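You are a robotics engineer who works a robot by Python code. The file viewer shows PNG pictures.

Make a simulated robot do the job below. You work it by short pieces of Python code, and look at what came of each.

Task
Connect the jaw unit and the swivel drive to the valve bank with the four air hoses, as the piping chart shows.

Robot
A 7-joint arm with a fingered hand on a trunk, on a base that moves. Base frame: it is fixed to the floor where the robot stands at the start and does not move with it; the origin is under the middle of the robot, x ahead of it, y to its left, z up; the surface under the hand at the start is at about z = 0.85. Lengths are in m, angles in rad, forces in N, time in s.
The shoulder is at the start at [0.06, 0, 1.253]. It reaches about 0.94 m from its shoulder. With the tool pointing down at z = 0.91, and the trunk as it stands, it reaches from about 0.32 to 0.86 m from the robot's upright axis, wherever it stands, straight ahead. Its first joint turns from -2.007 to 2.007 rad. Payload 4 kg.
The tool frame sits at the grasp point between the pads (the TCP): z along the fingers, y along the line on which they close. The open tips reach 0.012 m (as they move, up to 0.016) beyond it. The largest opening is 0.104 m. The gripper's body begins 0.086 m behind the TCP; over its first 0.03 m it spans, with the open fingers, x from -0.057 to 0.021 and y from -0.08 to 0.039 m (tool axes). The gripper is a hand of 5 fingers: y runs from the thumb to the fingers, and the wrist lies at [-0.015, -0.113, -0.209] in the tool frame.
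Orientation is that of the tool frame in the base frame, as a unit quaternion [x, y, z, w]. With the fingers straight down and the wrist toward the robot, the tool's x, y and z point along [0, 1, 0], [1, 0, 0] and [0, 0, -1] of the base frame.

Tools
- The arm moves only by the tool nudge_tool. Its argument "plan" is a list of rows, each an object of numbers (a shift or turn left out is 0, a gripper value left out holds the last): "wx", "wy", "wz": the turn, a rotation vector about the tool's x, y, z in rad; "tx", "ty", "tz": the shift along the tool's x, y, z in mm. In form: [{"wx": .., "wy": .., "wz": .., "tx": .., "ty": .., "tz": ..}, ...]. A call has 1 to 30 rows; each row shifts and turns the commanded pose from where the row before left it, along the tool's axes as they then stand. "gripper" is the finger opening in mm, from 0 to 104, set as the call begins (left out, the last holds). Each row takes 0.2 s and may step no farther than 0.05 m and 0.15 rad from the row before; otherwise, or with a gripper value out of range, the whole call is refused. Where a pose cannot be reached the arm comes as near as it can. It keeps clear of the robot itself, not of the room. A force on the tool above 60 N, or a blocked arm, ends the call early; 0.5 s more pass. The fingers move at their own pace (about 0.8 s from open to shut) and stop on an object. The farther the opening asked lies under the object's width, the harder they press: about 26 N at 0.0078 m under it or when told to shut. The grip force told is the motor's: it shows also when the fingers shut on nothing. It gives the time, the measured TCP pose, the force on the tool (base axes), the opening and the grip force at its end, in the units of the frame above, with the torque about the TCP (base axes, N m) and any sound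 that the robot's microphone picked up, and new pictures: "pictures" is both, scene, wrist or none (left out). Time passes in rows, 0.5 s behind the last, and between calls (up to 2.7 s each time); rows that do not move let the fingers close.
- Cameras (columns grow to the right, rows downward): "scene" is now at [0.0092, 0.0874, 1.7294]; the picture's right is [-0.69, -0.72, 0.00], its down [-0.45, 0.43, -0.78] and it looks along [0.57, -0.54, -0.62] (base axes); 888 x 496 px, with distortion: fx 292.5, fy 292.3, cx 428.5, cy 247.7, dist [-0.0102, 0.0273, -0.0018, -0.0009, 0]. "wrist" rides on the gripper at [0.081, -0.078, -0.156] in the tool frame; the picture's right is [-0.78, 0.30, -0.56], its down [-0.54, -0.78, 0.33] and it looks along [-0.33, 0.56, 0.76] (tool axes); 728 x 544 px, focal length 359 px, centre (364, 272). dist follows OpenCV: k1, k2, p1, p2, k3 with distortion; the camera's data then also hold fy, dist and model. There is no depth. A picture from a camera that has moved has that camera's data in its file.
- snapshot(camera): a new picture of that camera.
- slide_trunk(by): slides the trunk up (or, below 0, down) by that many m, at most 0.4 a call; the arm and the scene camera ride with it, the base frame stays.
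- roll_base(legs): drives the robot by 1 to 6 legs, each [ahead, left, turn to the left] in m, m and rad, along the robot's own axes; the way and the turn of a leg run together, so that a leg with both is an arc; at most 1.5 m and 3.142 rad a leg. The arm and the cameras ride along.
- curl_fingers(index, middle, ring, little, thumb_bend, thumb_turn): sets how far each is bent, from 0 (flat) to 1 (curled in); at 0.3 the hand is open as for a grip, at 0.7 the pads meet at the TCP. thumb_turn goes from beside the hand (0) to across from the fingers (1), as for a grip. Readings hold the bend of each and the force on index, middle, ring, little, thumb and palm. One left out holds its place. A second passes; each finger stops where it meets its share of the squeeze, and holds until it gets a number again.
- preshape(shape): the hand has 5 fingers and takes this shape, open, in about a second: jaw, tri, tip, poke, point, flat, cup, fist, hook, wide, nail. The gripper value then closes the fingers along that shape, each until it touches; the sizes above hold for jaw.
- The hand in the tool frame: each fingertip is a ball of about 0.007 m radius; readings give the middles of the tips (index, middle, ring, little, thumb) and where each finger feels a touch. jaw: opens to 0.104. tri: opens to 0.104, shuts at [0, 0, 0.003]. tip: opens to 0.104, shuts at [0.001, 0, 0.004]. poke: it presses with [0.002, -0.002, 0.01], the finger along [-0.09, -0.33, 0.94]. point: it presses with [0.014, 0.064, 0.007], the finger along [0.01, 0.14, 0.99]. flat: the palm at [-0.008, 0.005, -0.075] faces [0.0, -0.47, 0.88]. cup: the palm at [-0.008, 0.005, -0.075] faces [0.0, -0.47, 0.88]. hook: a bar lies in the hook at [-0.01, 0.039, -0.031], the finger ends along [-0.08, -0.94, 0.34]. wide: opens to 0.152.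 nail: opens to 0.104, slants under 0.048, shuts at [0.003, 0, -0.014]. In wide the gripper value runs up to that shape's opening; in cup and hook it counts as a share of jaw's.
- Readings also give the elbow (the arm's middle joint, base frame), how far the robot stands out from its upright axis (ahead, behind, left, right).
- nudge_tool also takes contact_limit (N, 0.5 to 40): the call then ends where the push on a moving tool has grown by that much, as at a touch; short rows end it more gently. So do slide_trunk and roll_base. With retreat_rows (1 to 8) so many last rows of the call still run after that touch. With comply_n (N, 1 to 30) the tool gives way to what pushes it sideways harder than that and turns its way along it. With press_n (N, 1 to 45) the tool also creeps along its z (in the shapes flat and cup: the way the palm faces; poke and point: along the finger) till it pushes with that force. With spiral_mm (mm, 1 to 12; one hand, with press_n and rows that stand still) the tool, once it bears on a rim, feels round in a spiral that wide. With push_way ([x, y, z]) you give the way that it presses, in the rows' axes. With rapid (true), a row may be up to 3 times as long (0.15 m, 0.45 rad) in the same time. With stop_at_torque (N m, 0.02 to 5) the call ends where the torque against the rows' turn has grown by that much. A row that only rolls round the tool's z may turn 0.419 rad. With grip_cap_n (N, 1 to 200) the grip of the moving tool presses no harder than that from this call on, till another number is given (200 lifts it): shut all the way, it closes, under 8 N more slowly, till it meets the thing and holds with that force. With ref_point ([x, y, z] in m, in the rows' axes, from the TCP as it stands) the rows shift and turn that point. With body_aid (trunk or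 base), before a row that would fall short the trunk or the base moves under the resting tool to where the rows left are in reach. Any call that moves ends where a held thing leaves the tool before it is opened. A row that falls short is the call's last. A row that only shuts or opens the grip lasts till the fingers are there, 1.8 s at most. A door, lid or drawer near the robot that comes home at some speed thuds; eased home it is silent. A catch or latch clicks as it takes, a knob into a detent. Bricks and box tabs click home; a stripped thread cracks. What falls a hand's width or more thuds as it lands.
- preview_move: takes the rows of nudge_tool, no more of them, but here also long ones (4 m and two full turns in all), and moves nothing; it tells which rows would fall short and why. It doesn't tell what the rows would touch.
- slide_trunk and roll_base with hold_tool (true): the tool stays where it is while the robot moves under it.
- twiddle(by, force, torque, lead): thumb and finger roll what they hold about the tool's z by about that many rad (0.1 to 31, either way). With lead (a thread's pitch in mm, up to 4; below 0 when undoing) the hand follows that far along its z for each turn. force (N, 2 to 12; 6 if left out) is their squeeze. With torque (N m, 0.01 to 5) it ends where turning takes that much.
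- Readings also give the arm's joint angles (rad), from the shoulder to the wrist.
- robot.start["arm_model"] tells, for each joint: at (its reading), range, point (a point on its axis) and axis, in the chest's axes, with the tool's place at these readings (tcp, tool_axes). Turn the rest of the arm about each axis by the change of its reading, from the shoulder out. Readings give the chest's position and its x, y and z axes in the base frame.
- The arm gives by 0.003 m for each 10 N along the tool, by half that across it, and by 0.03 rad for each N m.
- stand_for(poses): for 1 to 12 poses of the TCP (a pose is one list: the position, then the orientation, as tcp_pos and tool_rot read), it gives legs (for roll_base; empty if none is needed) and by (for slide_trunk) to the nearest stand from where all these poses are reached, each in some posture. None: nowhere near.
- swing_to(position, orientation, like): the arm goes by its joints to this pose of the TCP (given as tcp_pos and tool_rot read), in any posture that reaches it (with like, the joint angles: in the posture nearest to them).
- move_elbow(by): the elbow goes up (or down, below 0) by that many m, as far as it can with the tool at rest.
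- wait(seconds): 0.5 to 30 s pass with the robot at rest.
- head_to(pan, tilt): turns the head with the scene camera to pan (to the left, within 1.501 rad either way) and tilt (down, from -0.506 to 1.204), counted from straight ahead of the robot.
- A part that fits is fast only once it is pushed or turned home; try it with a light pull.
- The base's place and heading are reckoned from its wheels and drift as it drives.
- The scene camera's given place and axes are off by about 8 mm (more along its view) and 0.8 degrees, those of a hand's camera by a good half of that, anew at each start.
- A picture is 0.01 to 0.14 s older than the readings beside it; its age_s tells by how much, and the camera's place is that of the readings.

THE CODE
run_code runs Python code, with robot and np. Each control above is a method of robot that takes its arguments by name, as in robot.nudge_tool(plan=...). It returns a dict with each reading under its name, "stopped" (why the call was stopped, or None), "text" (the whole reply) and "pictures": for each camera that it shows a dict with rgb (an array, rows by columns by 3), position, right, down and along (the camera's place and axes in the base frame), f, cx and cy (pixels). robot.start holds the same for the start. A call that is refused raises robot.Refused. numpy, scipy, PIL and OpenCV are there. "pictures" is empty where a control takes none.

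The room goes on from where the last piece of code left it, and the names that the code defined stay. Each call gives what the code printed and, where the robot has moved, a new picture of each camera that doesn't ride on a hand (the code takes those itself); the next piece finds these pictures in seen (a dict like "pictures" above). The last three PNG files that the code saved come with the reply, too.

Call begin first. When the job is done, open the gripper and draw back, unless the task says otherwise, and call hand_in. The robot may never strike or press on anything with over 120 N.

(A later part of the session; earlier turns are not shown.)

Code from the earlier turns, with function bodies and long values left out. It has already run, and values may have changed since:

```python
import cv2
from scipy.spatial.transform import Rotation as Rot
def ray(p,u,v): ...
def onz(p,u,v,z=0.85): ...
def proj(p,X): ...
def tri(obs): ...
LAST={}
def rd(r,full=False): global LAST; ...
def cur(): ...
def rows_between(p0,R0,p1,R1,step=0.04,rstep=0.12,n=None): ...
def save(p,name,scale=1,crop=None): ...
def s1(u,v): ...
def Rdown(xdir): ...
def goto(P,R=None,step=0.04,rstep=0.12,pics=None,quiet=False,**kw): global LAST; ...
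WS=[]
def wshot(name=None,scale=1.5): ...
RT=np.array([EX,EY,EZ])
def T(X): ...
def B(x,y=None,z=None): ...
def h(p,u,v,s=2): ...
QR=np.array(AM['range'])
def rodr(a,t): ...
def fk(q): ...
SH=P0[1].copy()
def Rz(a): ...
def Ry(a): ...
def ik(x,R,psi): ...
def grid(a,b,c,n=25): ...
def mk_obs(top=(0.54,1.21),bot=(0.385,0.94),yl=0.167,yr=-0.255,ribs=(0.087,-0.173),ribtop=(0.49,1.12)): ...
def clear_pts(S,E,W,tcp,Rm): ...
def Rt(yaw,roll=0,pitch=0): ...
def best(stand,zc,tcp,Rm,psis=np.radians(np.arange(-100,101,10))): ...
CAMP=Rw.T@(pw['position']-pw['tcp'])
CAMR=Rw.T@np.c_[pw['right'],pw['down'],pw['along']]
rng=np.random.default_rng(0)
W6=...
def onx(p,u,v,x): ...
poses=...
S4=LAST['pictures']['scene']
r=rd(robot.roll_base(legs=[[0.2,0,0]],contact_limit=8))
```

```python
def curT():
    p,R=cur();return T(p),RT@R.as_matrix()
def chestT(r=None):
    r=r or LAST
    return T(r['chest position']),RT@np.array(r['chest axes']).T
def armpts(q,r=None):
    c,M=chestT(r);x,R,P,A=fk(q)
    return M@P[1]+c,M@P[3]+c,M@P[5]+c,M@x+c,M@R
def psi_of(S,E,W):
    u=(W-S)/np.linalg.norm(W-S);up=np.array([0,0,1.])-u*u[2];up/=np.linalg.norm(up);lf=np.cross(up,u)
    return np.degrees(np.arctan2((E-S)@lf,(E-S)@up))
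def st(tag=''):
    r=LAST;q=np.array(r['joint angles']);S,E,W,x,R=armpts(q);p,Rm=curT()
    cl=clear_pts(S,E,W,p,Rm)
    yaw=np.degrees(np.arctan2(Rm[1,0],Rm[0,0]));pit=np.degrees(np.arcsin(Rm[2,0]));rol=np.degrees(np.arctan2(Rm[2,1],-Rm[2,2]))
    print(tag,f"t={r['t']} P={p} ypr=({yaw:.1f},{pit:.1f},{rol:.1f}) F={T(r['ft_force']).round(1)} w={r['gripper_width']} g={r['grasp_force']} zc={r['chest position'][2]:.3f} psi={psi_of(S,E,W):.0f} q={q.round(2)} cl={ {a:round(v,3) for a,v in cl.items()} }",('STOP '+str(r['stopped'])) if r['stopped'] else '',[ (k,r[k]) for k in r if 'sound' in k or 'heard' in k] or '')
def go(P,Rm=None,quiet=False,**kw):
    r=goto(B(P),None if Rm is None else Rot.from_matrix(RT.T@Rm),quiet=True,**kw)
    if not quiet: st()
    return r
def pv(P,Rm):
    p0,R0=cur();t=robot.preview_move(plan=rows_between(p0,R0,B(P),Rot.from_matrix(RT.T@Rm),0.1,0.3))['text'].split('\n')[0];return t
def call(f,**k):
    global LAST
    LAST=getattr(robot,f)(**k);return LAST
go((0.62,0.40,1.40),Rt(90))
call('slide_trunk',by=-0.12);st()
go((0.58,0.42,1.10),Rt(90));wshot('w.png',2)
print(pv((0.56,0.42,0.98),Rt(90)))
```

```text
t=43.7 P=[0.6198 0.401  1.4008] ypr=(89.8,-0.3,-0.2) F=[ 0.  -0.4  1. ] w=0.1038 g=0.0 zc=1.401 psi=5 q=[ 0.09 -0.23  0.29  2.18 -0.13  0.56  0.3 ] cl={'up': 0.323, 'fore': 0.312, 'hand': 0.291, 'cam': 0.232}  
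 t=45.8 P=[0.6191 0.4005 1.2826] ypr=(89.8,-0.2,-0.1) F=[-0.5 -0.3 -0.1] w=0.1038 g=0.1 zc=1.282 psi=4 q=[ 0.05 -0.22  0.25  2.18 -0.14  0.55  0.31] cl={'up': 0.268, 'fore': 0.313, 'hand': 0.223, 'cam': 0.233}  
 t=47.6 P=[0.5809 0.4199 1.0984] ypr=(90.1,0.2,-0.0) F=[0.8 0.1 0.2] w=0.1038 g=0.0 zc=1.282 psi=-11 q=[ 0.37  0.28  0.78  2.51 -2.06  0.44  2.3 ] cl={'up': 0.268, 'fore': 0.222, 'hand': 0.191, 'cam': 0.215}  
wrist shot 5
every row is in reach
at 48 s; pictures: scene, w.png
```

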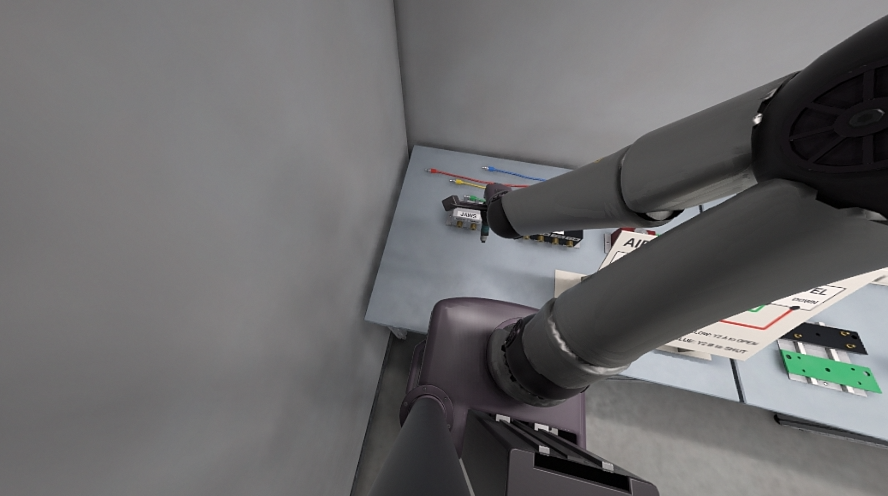

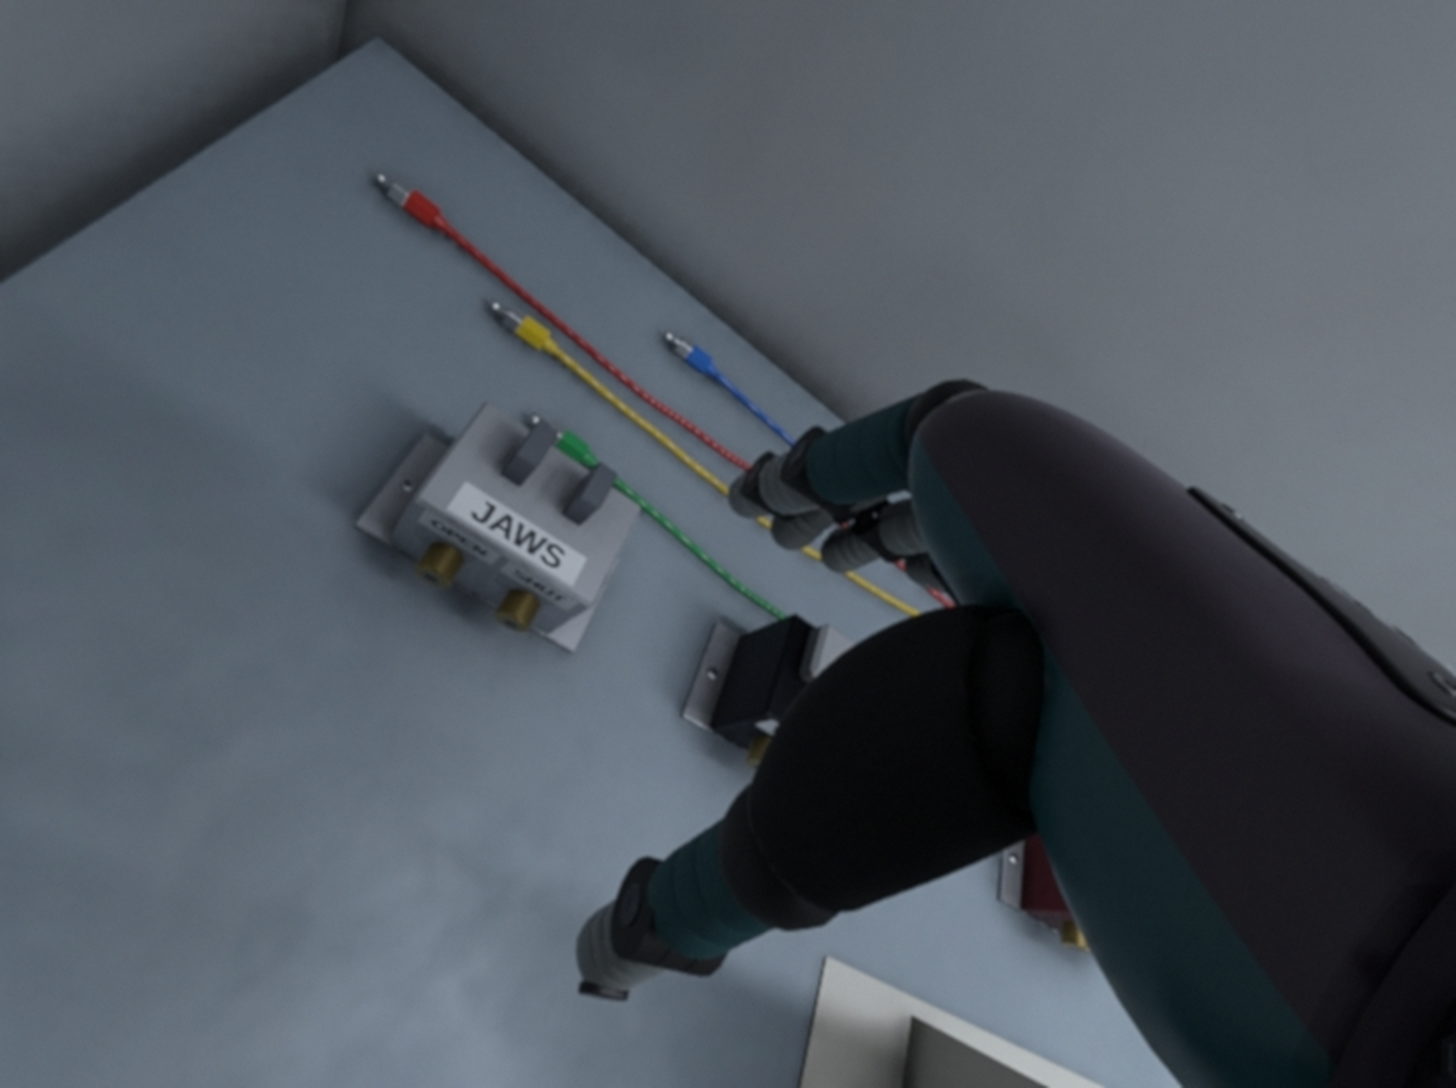

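```python
call('preshape',shape='tri');print(LAST['fingertips'],LAST['bend'])
call('nudge_tool',plan=[{}]*5,gripper=30);print(LAST['fingertips'],LAST['bend'],LAST['gripper_width'])
go((0.58,0.42,0.97),Rt(90));wshot('w.png',2)
go((0.60,0.26,0.99),Rt(80));wshot('w2.png',2)
```

```text
[[0.009, 0.0582, 0.0031], [-0.0086, 0.0588, 0.0048], [-0.0249, -0.0065, -0.0524], [-0.0371, -0.0086, -0.0541], [-0.0006, -0.0584, 0.002]] [0.31, 0.3, 0.93, 0.91, 0.3, 0.97]
[[0.0088, 0.0214, 0.0032], [-0.0094, 0.0216, 0.0041], [-0.0253, -0.0068, -0.0558], [-0.0354, -0.0083, -0.0623], [0.0005, -0.0232, 0.0028]] [0.58, 0.59, 0.95, 0.96, 0.59, 1.0] 0.0286
 t=52.3 P=[0.5784 0.4228 0.9682] ypr=(90.1,0.2,-0.0) F=[-0.2 -0.1  0.1] w=0.0288 g=0.0 zc=1.282 psi=-32 q=[ 0.27  0.97  0.62  2.45 -2.59  0.99  2.57] cl={'up': 0.197, 'fore': 0.158, 'hand': 0.195, 'cam': 0.212}  
wrist shot 6
 t=54.4 P=[0.6029 0.2612 0.9909] ypr=(79.8,0.1,0.1) F=[ 0.2 -0.6 -0.8] w=0.0288 g=0.0 zc=1.283 psi=-32 q=[ 0.96  0.89  0.7   2.43 -2.76  0.71  2.3 ] cl={'up': 0.225, 'fore': 0.06, 'hand': 0.048, 'cam': 0.16}  
wrist shot 7
at 54 s; pictures: scene, w.png, w2.png
```

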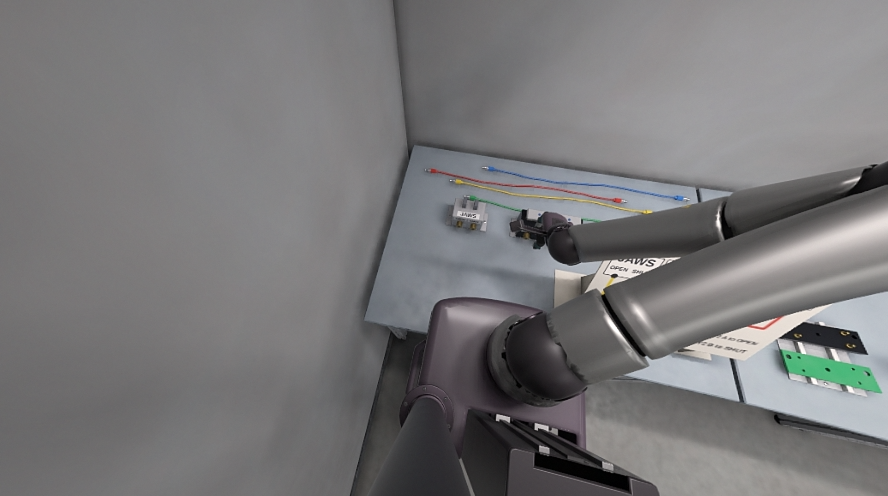

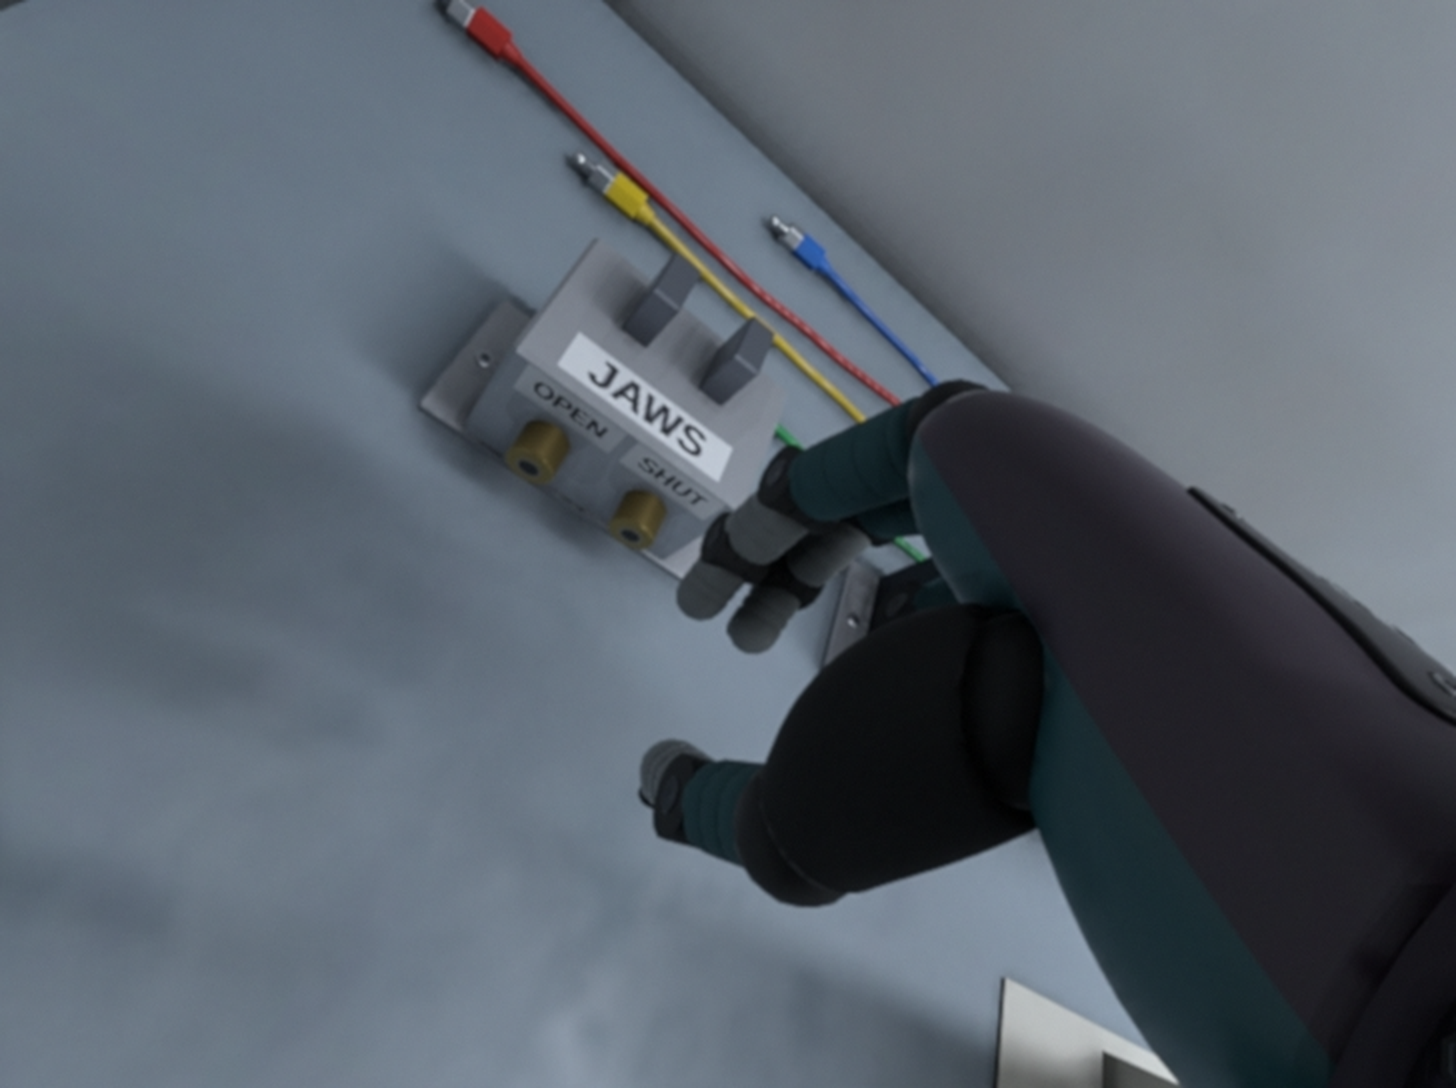

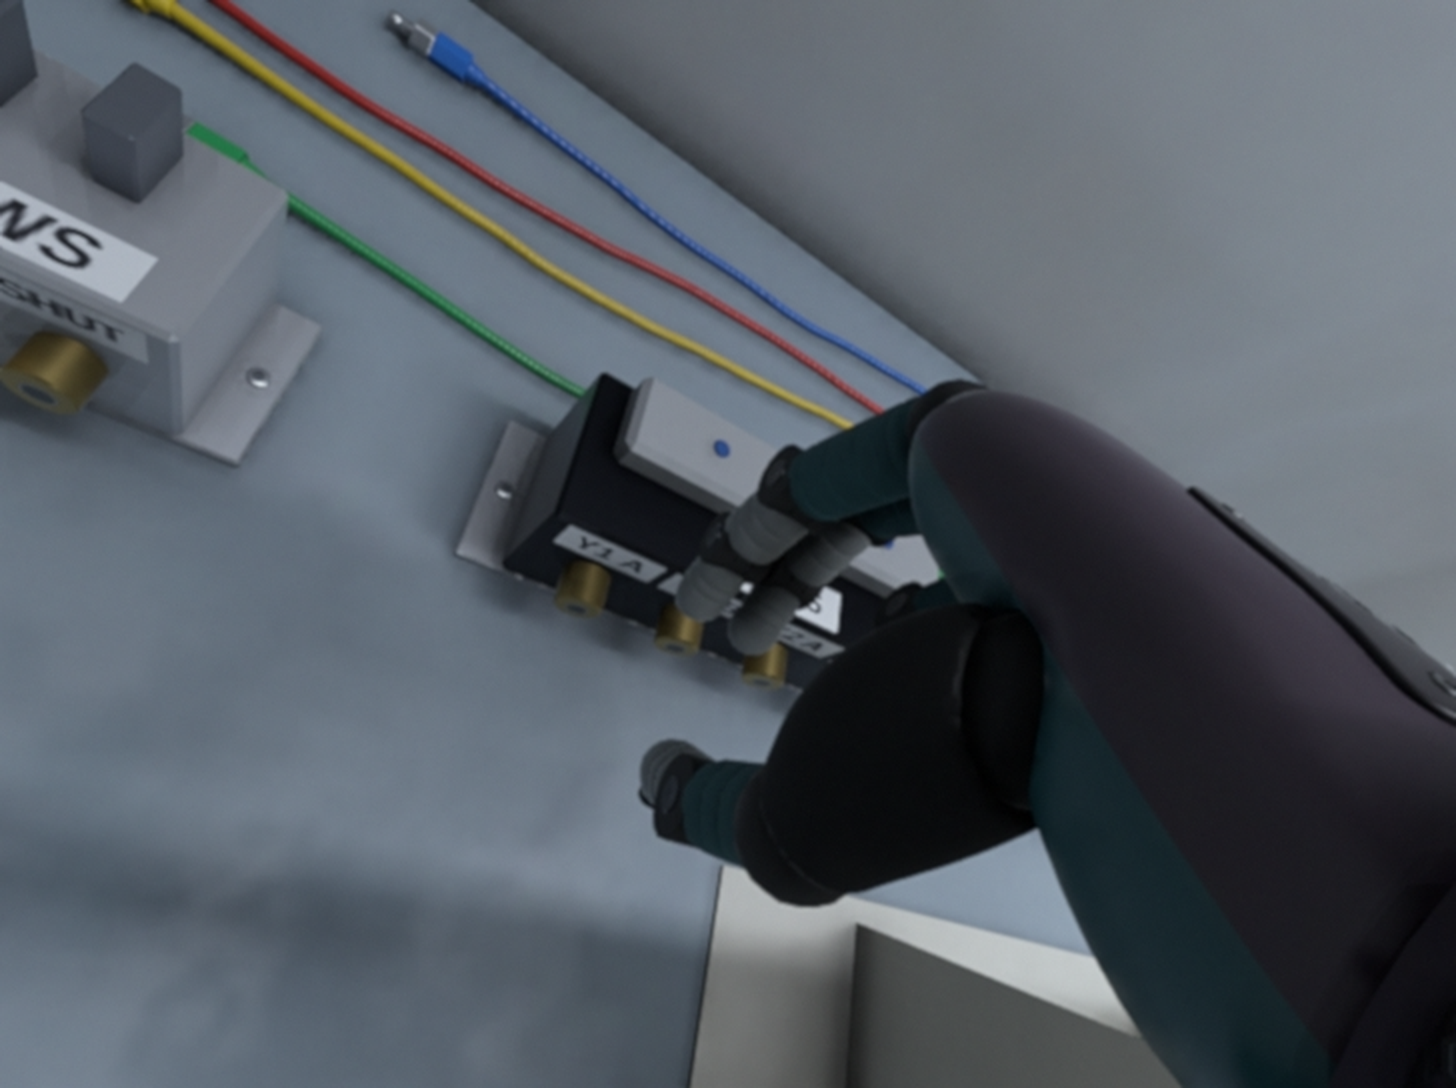

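```python
go((0.63,0.42,1.08),Rt(90))
def cands(P,Rm,psis=np.arange(-40,111,5),r=None):
    c,M=chestT(r);out=[]
    for psi in psis:
        for q,E,W in ik(M.T@(np.array(P)-c),M.T@Rm,np.radians(psi)):
            cl=clear_pts(M@SH+c,M@E+c,M@W+c,np.array(P),Rm)
            out.append(dict(q=q,psi=psi,cl=cl,arm=min(cl['up'],cl['fore']),mg=min((q-QR[:,0]).min(),(QR[:,1]-q).min()),E=M@E+c))
    return out
def choose(P,Rm,psi=None,q0=None,need=0.05,q6=0.35,sign=None):
    if q0 is None:q0=np.array(LAST['joint angles'])
    cs=cands(P,Rm) if psi is None else cands(P,Rm,[psi])
    def cost(k):
        q=k['q']
        return 0.3*np.linalg.norm(q-q0)+60*max(0,need-k['arm'])+5*max(0,0.35-k['mg'])+4*max(0,q6-abs(q[5]))+1.0*max(0,abs(q[6])-1.5)+0.01*max(0,-k['psi'])+(10 if sign and q[5]*sign<0 else 0)+30*max(0,1.03-k['E'][2])
    return min(cs,key=cost) if cs else None
def pathinfo(q0,q1,n=25):
    cl=[];X=[]
    for s in np.linspace(0,1,n):
        S,E,W,x,R=armpts(q0+(q1-q0)*s);cl.append(clear_pts(S,E,W,x,R));X.append(x)
    X=np.array(X);dev=np.abs(X-np.linspace(X[0],X[-1],n)).max(0)
    return {k:round(min(c[k] for c in cl),3) for k in cl[0]},X[:,2].min(),dev
def sw(P,Rm,psi=None,dry=False,minc=0.012,k=None,quiet=False,**kw):
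    k=k or choose(P,Rm,psi,**kw)
    if k is None: raise RuntimeError('no ik')
    q0=np.array(LAST['joint angles']);cl,zmin,dev=pathinfo(q0,k['q'])
    if dry or not quiet: print('plan psi',k['psi'],k['q'].round(2),cl,'zmin %.3f'%zmin,'dev',dev.round(3))
    if dry:return k
    if min(cl.values())<minc or zmin<min(P[2],curT()[0][2])-0.02 and zmin<0.98: raise RuntimeError('path too close')
    call('swing_to',position=[float(a) for a in B(P)],orientation=[float(a) for a in Rot.from_matrix(RT.T@Rm).as_quat()],like=[float(a) for a in k['q']])
    if not quiet or LAST['stopped']: st()
    return k
k=sw((0.66,0.42,1.10),Rt(90),dry=True,sign=-1)
```

```text
t=56.5 P=[0.6297 0.418  1.0816] ypr=(90.1,0.0,-0.3) F=[ 0.7 -0.6  0.6] w=0.0288 g=0.0 zc=1.282 psi=-24 q=[ 0.53  0.53  0.92  2.38 -2.05  0.58  2.11] cl={'up': 0.261, 'fore': 0.204, 'hand': 0.193, 'cam': 0.216}  
plan psi 35 [-1.25  0.68 -1.15  2.28 -1.22 -0.39  1.73] {'up': 0.159, 'fore': 0.164, 'hand': 0.174, 'cam': 0.214} zmin 0.992 dev [0.09  0.039 0.099]
at 57 s; pictures: scene
```

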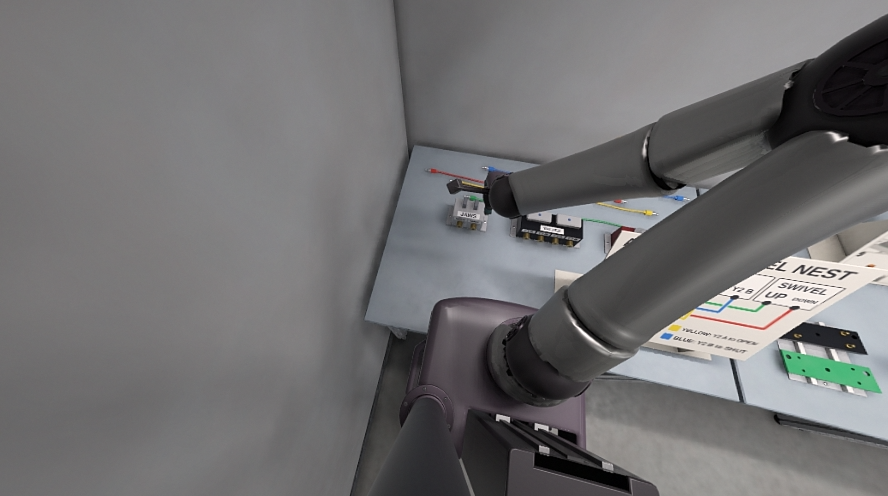

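```python
for k in cands((0.68,0.42,1.08),Rt(90),[0,10]): print(k['psi'],k['q'].round(2),k['arm'])
k=min(cands((0.68,0.42,1.08),Rt(90),[0]),key=lambda k:abs(k['q'][6]))
sw((0.68,0.42,1.08),Rt(90),k=k,dry=True)
```

```text
0 [-0.26  0.44 -0.    2.22 -2.34  0.21  2.56] 0.20715377776264854
0 [-0.26  0.44 -0.    2.22  0.8  -0.21 -0.58] 0.20715377776264854
10 [-0.61  0.47 -0.39  2.22  0.05 -0.14  0.26] 0.20715377776264854
plan psi 0 [-0.26  0.44 -0.    2.22  0.8  -0.21 -0.58] {'up': 0.261, 'fore': 0.202, 'hand': 0.191, 'cam': 0.203} zmin 1.042 dev [0.101 0.048 0.04 ]
at 57 s; pictures: none, as the robot has not moved
```

```python
sw((0.68,0.42,1.08),Rt(90),k=k);wshot('w.png',2)
sw((0.62,0.42,1.02),Rt(45),psi=10);wshot('w2.png',2)
sw((0.60,0.38,1.00),Rt(0),psi=10);wshot('w3.png',2)
```

```text
plan psi 0 [-0.26  0.44 -0.    2.22  0.8  -0.21 -0.58] {'up': 0.261, 'fore': 0.202, 'hand': 0.191, 'cam': 0.203} zmin 1.042 dev [0.101 0.048 0.04 ]
 t=60.9 P=[0.6793 0.4195 1.0797] ypr=(90.1,0.2,-0.3) F=[-0.5  0.2 -0.4] w=0.0288 g=0.2 zc=1.281 psi=1 q=[-0.28  0.44 -0.03  2.22  0.76 -0.2  -0.54] cl={'up': 0.268, 'fore': 0.207, 'hand': 0.202, 'cam': 0.215}  
wrist shot 8
plan psi 10 [-0.81  0.65 -0.29  2.21  1.88 -0.48 -0.57] {'up': 0.213, 'fore': 0.207, 'hand': 0.203, 'cam': 0.182} zmin 1.020 dev [0.012 0.011 0.004]
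 t=62.9 P=[0.6198 0.4202 1.0204] ypr=(44.9,0.1,0.1) F=[ 0.5  0.1 -0.3] w=0.0288 g=0.1 zc=1.282 psi=11 q=[-0.84  0.66 -0.32  2.22  1.88 -0.47 -0.57] cl={'up': 0.207, 'fore': 0.211, 'hand': 0.211, 'cam': 0.182}  
wrist shot 9
plan psi 10 [-0.7   0.77 -0.25  2.04  2.56 -0.76 -0.58] {'up': 0.207, 'fore': 0.207, 'hand': 0.19, 'cam': 0.184} zmin 1.000 dev [0.011 0.008 0.003]
 t=64.5 P=[0.6004 0.3796 0.9992] ypr=(0.0,0.1,0.2) F=[0.4 0.1 0.6] w=0.0288 g=0.1 zc=1.283 psi=10 q=[-0.69  0.77 -0.24  2.04  2.55 -0.77 -0.56] cl={'up': 0.212, 'fore': 0.207, 'hand': 0.191, 'cam': 0.257}  
wrist shot 10
at 64 s; pictures: scene, w.png, w2.png, w3.png
```

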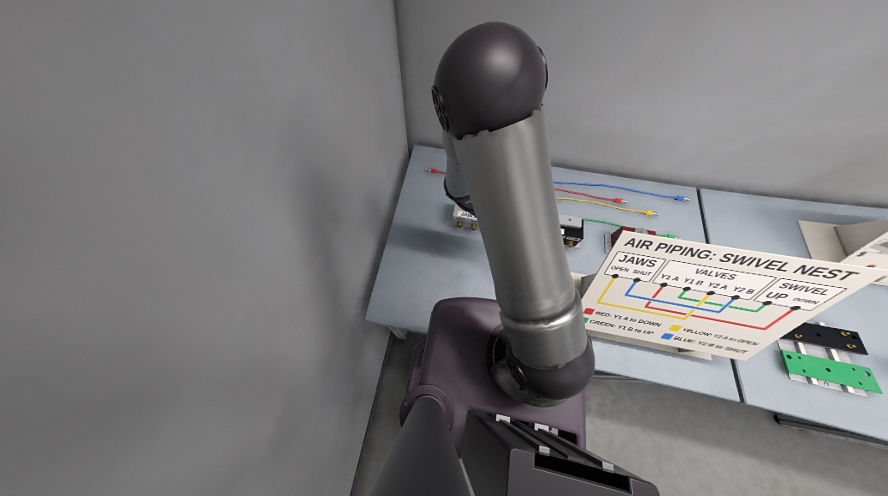

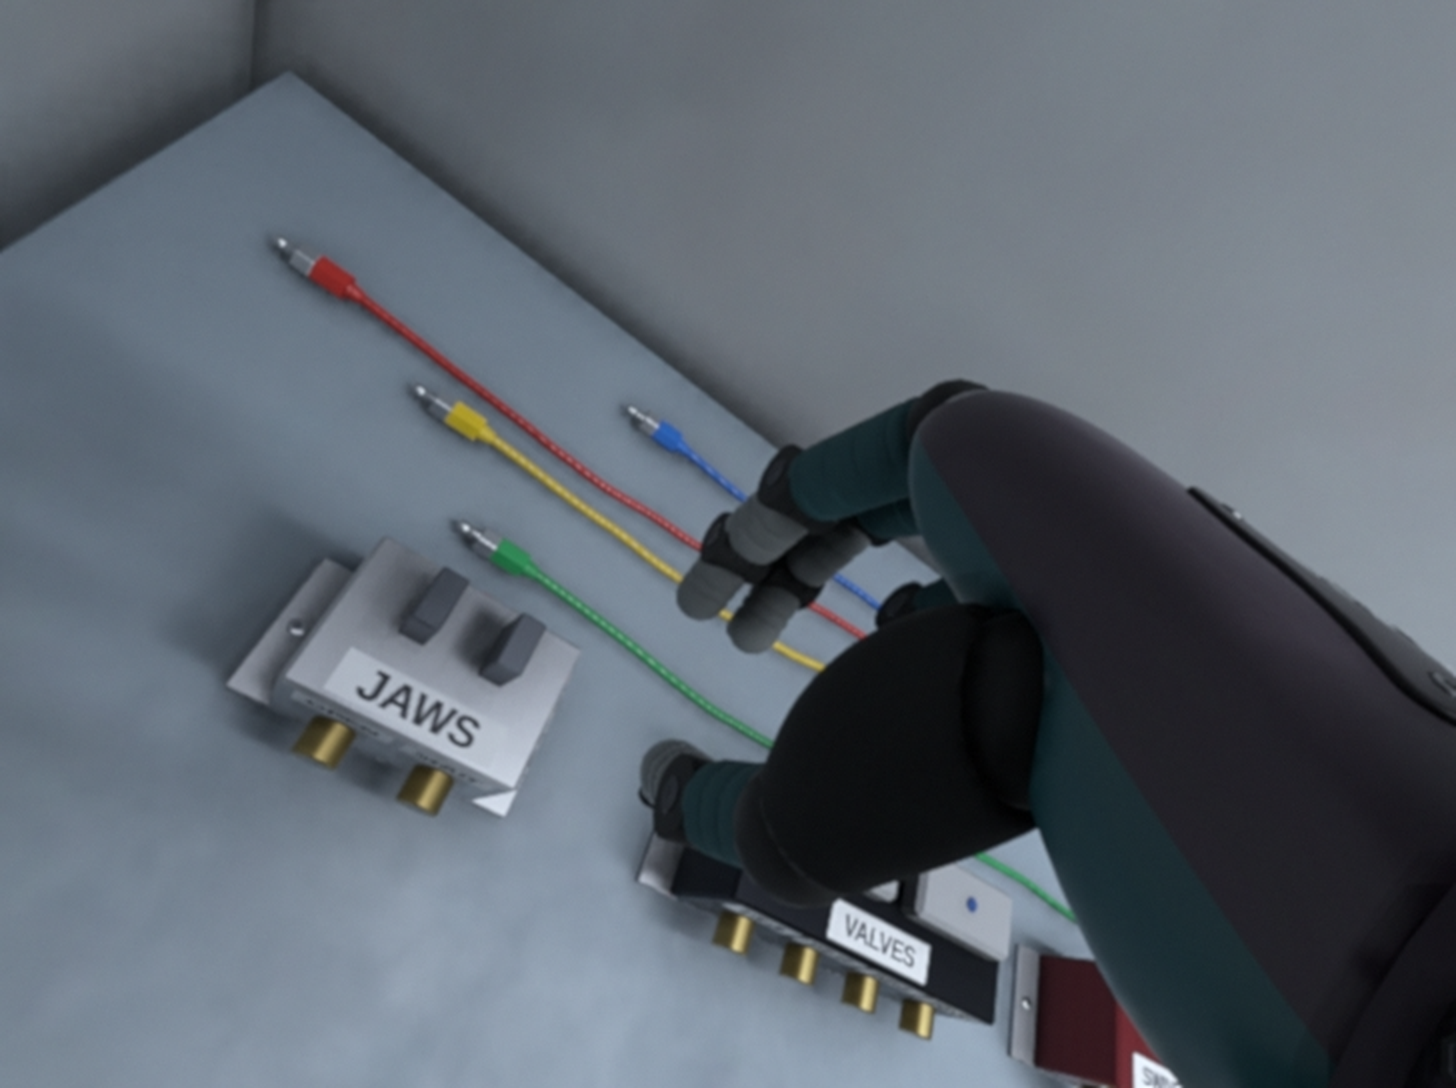

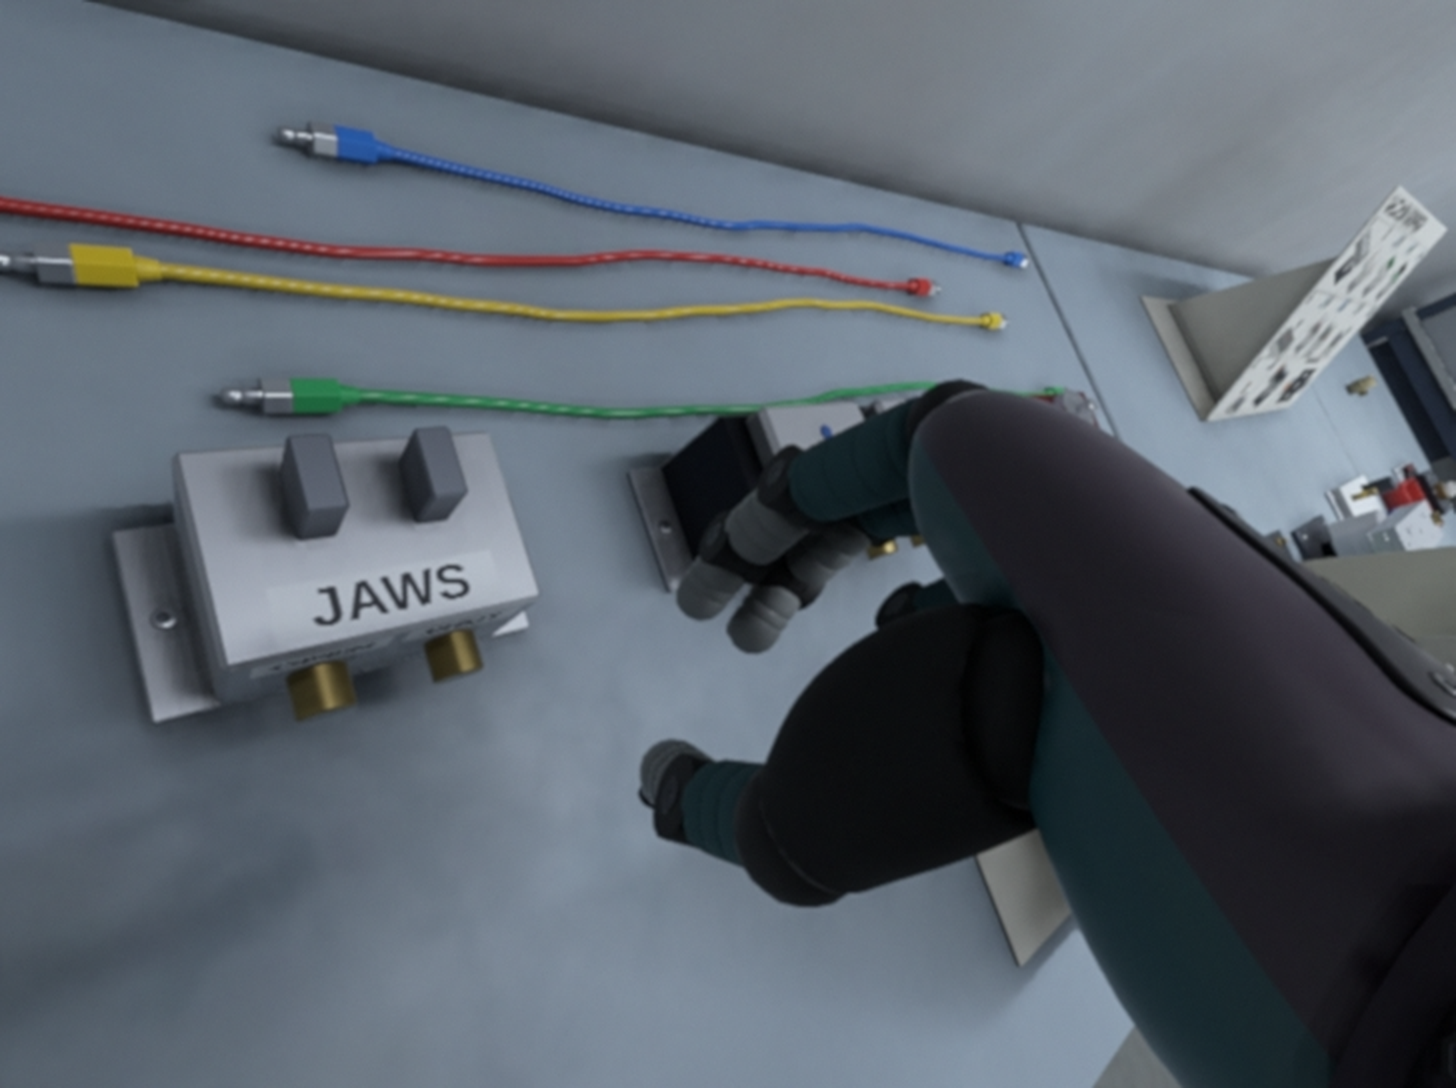

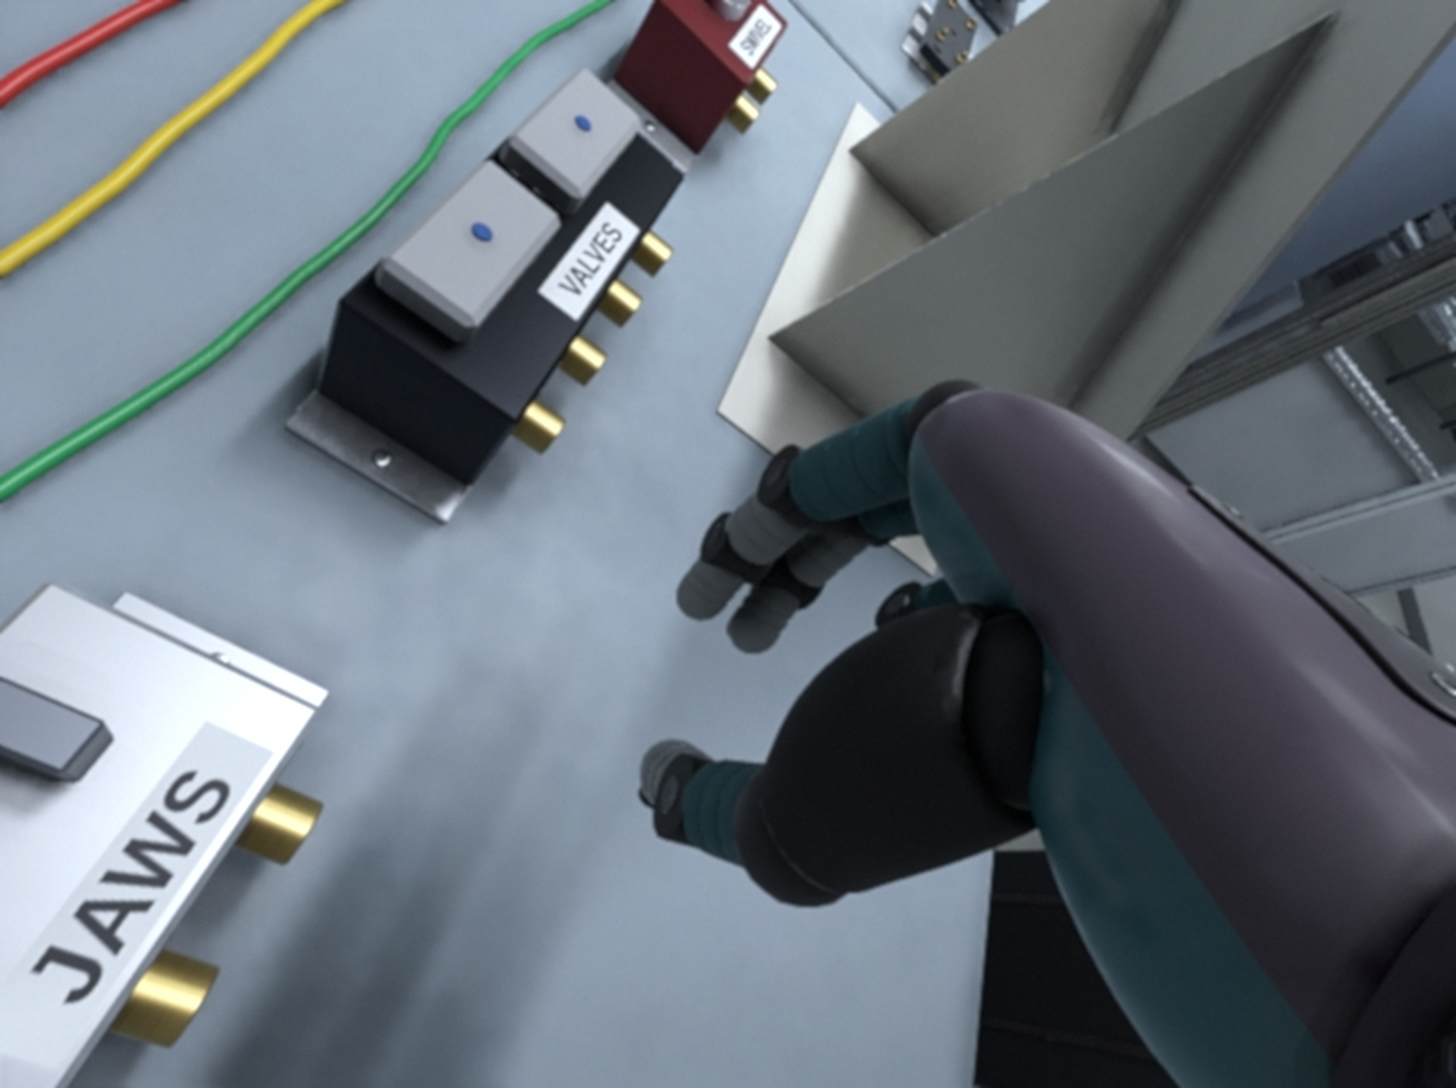

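```python
sw((0.62,0.25,0.99),Rt(10),psi=20);wshot('w.png',2)
sw((0.60,0.27,0.99),Rt(50,20),psi=20);wshot('w2.png',2)
sw((0.56,0.33,0.97),Rt(50,15,15),psi=20);wshot('w3.png',2)
```

```text
plan psi 20 [-0.53  0.82 -0.47  2.15  2.2  -0.38 -0.65] {'up': 0.212, 'fore': 0.153, 'hand': 0.105, 'cam': 0.206} zmin 0.990 dev [0.011 0.003 0.001]
 t=65.7 P=[0.6214 0.2501 0.9907] ypr=(10.0,0.2,-0.2) F=[-0.3 -0.3 -0.1] w=0.0288 g=0.1 zc=1.282 psi=19 q=[-0.5   0.81 -0.44  2.15  2.17 -0.4  -0.63] cl={'up': 0.245, 'fore': 0.153, 'hand': 0.105, 'cam': 0.206}  
wrist shot 11
plan psi 20 [-0.63  1.01 -0.34  2.45  0.81 -0.92  0.49] {'up': 0.194, 'fore': 0.153, 'hand': 0.073, 'cam': 0.199} zmin 0.990 dev [0.025 0.048 0.011]
 t=68.1 P=[0.5994 0.2695 0.9898] ypr=(50.0,-0.2,20.0) F=[-0.3 -0.5 -0.7] w=0.0288 g=0.1 zc=1.282 psi=19 q=[-0.62  1.   -0.33  2.46  0.82 -0.93  0.46] cl={'up': 0.197, 'fore': 0.167, 'hand': 0.099, 'cam': 0.224}  
wrist shot 12
plan psi 20 [-0.81  1.14 -0.27  2.54  0.74 -1.04  1.01] {'up': 0.137, 'fore': 0.142, 'hand': 0.1, 'cam': 0.225} zmin 0.970 dev [0.002 0.002 0.002]
Traceback (most recent call last):
  File "code25", line 4, in <module>
    sw((0.56,0.33,0.97),Rt(50,15,15),psi=20);wshot('w3.png',2)
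    ~~^^^^^^^^^^^^^^^^^^^^^^^^^^^^^^^^^^^^^^
  File "code22", line 30, in sw
    call('swing_to',position=[float(a) for a in B(P)],orientation=[float(a) for a in Rot.from_matrix(RT.T@Rm).as_quat()],like=[float(a) for a in k['q']])
    ~~~~^^^^^^^^^^^^^^^^^^^^^^^^^^^^^^^^^^^^^^^^^^^^^^^^^^^^^^^^^^^^^^^^^^^^^^^^^^^^^^^^^^^^^^^^^^^^^^^^^^^^^^^^^^^^^^^^^^^^^^^^^^^^^^^^^^^^^^^^^^^^^^^^^
  File "code20", line 26, in call
    LAST=getattr(robot,f)(**k);return LAST
Refused: it found no way there; nothing moved
at 68 s; pictures: scene, w.png, w2.png
```

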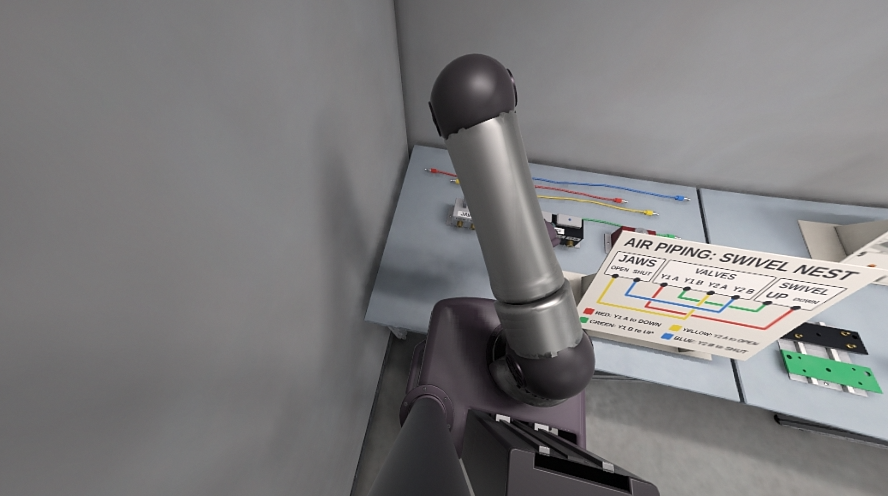

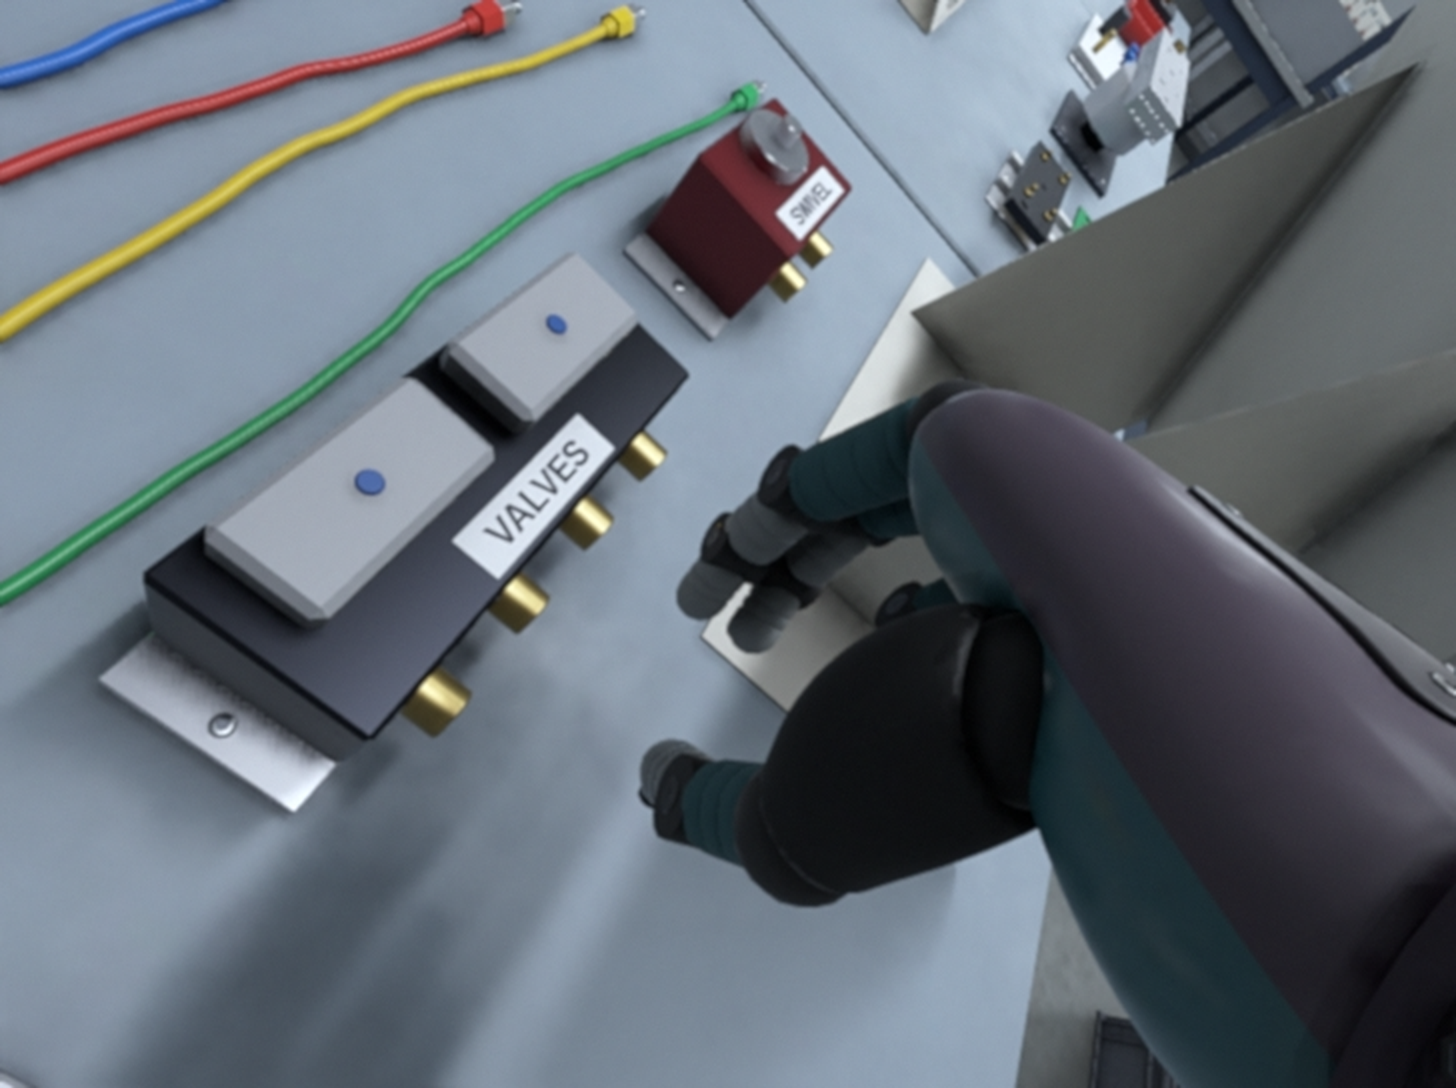

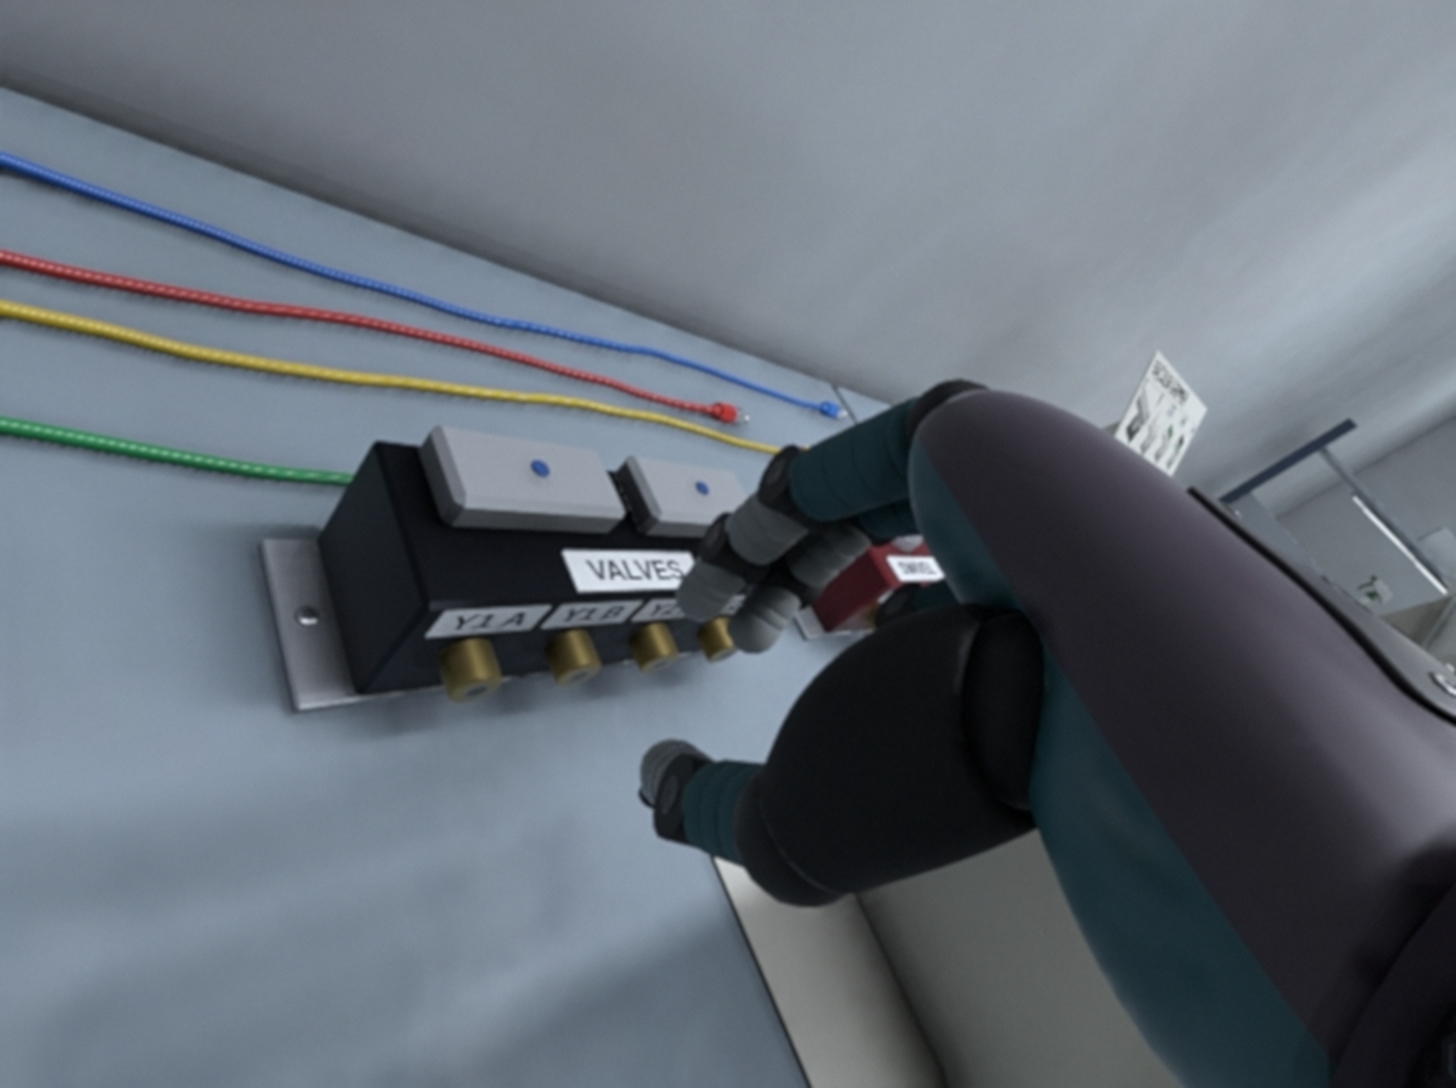

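```python
print('rib1 top',T(tri([h(WS[10],1339,12),h(WS[11],1456,350)])[0]) if False else '')
def ony(p,u,v,y):
    o,d=ray(p,u,v);o=T(o);d=T(d);return o+d*(y-o[1])/d[1]
X,e=tri([h(WS[10],768,338),h(WS[7],857,925),h(WS[6],1101,1053),h(WS[5],912,1017)]);print('rib1 foot',T(X),e)
print('rib1 top',ony(WS[10],1339/2,12/2,T(X)[1]))
X,e=tri([h(WS[10],849,151),h(WS[11],912,313)]);print('rib2 foot',T(X),e,'top',ony(WS[11],1423/2,62/2,T(X)[1]))
X,e=tri([h(WS[10],718,411),h(WS[11],701,636),h(WS[7],722,867),h(WS[6],1004,978),h(WS[5],826,956)]);print('base BL',T(X),e)
poly=np.array([(335,285),(395,220),(480,185),(728,340),(728,544),(590,544),(510,420),(400,460),(315,410),(315,365),(350,330),(335,310)],np.float32)
def visible(P,Rm,X):
    cp=np.array(P)+Rm@CAMP;t=(Rm@CAMR).T@(np.array(X)-cp)
    u,v=364+358.8*t[0]/t[2],272+358.8*t[1]/t[2]
    return t[2]>0 and 30<u<700 and 30<v<515 and cv2.pointPolygonTest(poly,(float(u),float(v)),True)<-15,cp,u,v
res=[]
for i in range(6000):
    P=np.array([rng.uniform(0.52,0.66),rng.uniform(0.0,0.3),rng.uniform(0.9,1.05)]);ypr=(rng.uniform(-10,70),rng.uniform(-10,40),rng.uniform(-20,35));Rm=Rt(*ypr)
    if P[2]<0.99 and P[0]>0.62:continue
    X=np.array([0.66,-0.055,0.905]);ok,cp,u,v=visible(P,Rm,X)
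    if not ok:continue
    d=cp-X;s=(0.087-X[1])/d[1];Q=X+s*d
    if 0<s<1 and Q[0]<0.575-0.2*(Q[2]-0.855):continue
    sc=-d[0]/np.linalg.norm(d)**2
    res.append((sc,P,ypr,u,v))
res.sort(key=lambda a:-a[0]);n=0
for sc,P,ypr,u,v in res[:400]:
    k=choose(P,Rt(*ypr))
    if k and min(k['cl'].values())>0.035 and k['q'][3]<2.45:
        print(round(sc,2),P,np.round(ypr),int(u),int(v),k['psi'],k['q'].round(2),min(k['cl'].values()));n+=1
        if n>5:break
```

```text
rib1 top 
rib1 foot [0.5662 0.0605 0.8375] [array([0.6, 4.4]), array([ 4.3, -0.7]), array([-3.5, -1.3]), array([ 2.7, -1.4])]
rib1 top [0.5103 0.0605 1.1455]
rib2 foot [ 0.5811 -0.1484  0.8748] [array([0.5, 0.1]), array([-0.6, -0.2])] top [ 0.5266 -0.1484  1.1438]
base BL [0.5778 0.1503 0.8406] [array([1. , 5.6]), array([ 3.4, -1.8]), array([ 4.4, -1.6]), array([-4.3, -2.3]), array([ 1.6, -2.4])]
0.96 [0.5252 0.2604 0.9249] [49. 17. 33.] 514 166 55 [-0.4   1.73 -0.26  2.45  0.5  -1.79  1.47] 0.03759860380514608
0.89 [0.5915 0.2537 0.9203] [58. 22. 35.] 589 211 65 [-0.54  1.74 -0.45  2.32  0.45 -1.66  1.57] 0.04028279553818412
at 68 s; pictures: none, as the robot has not moved
```

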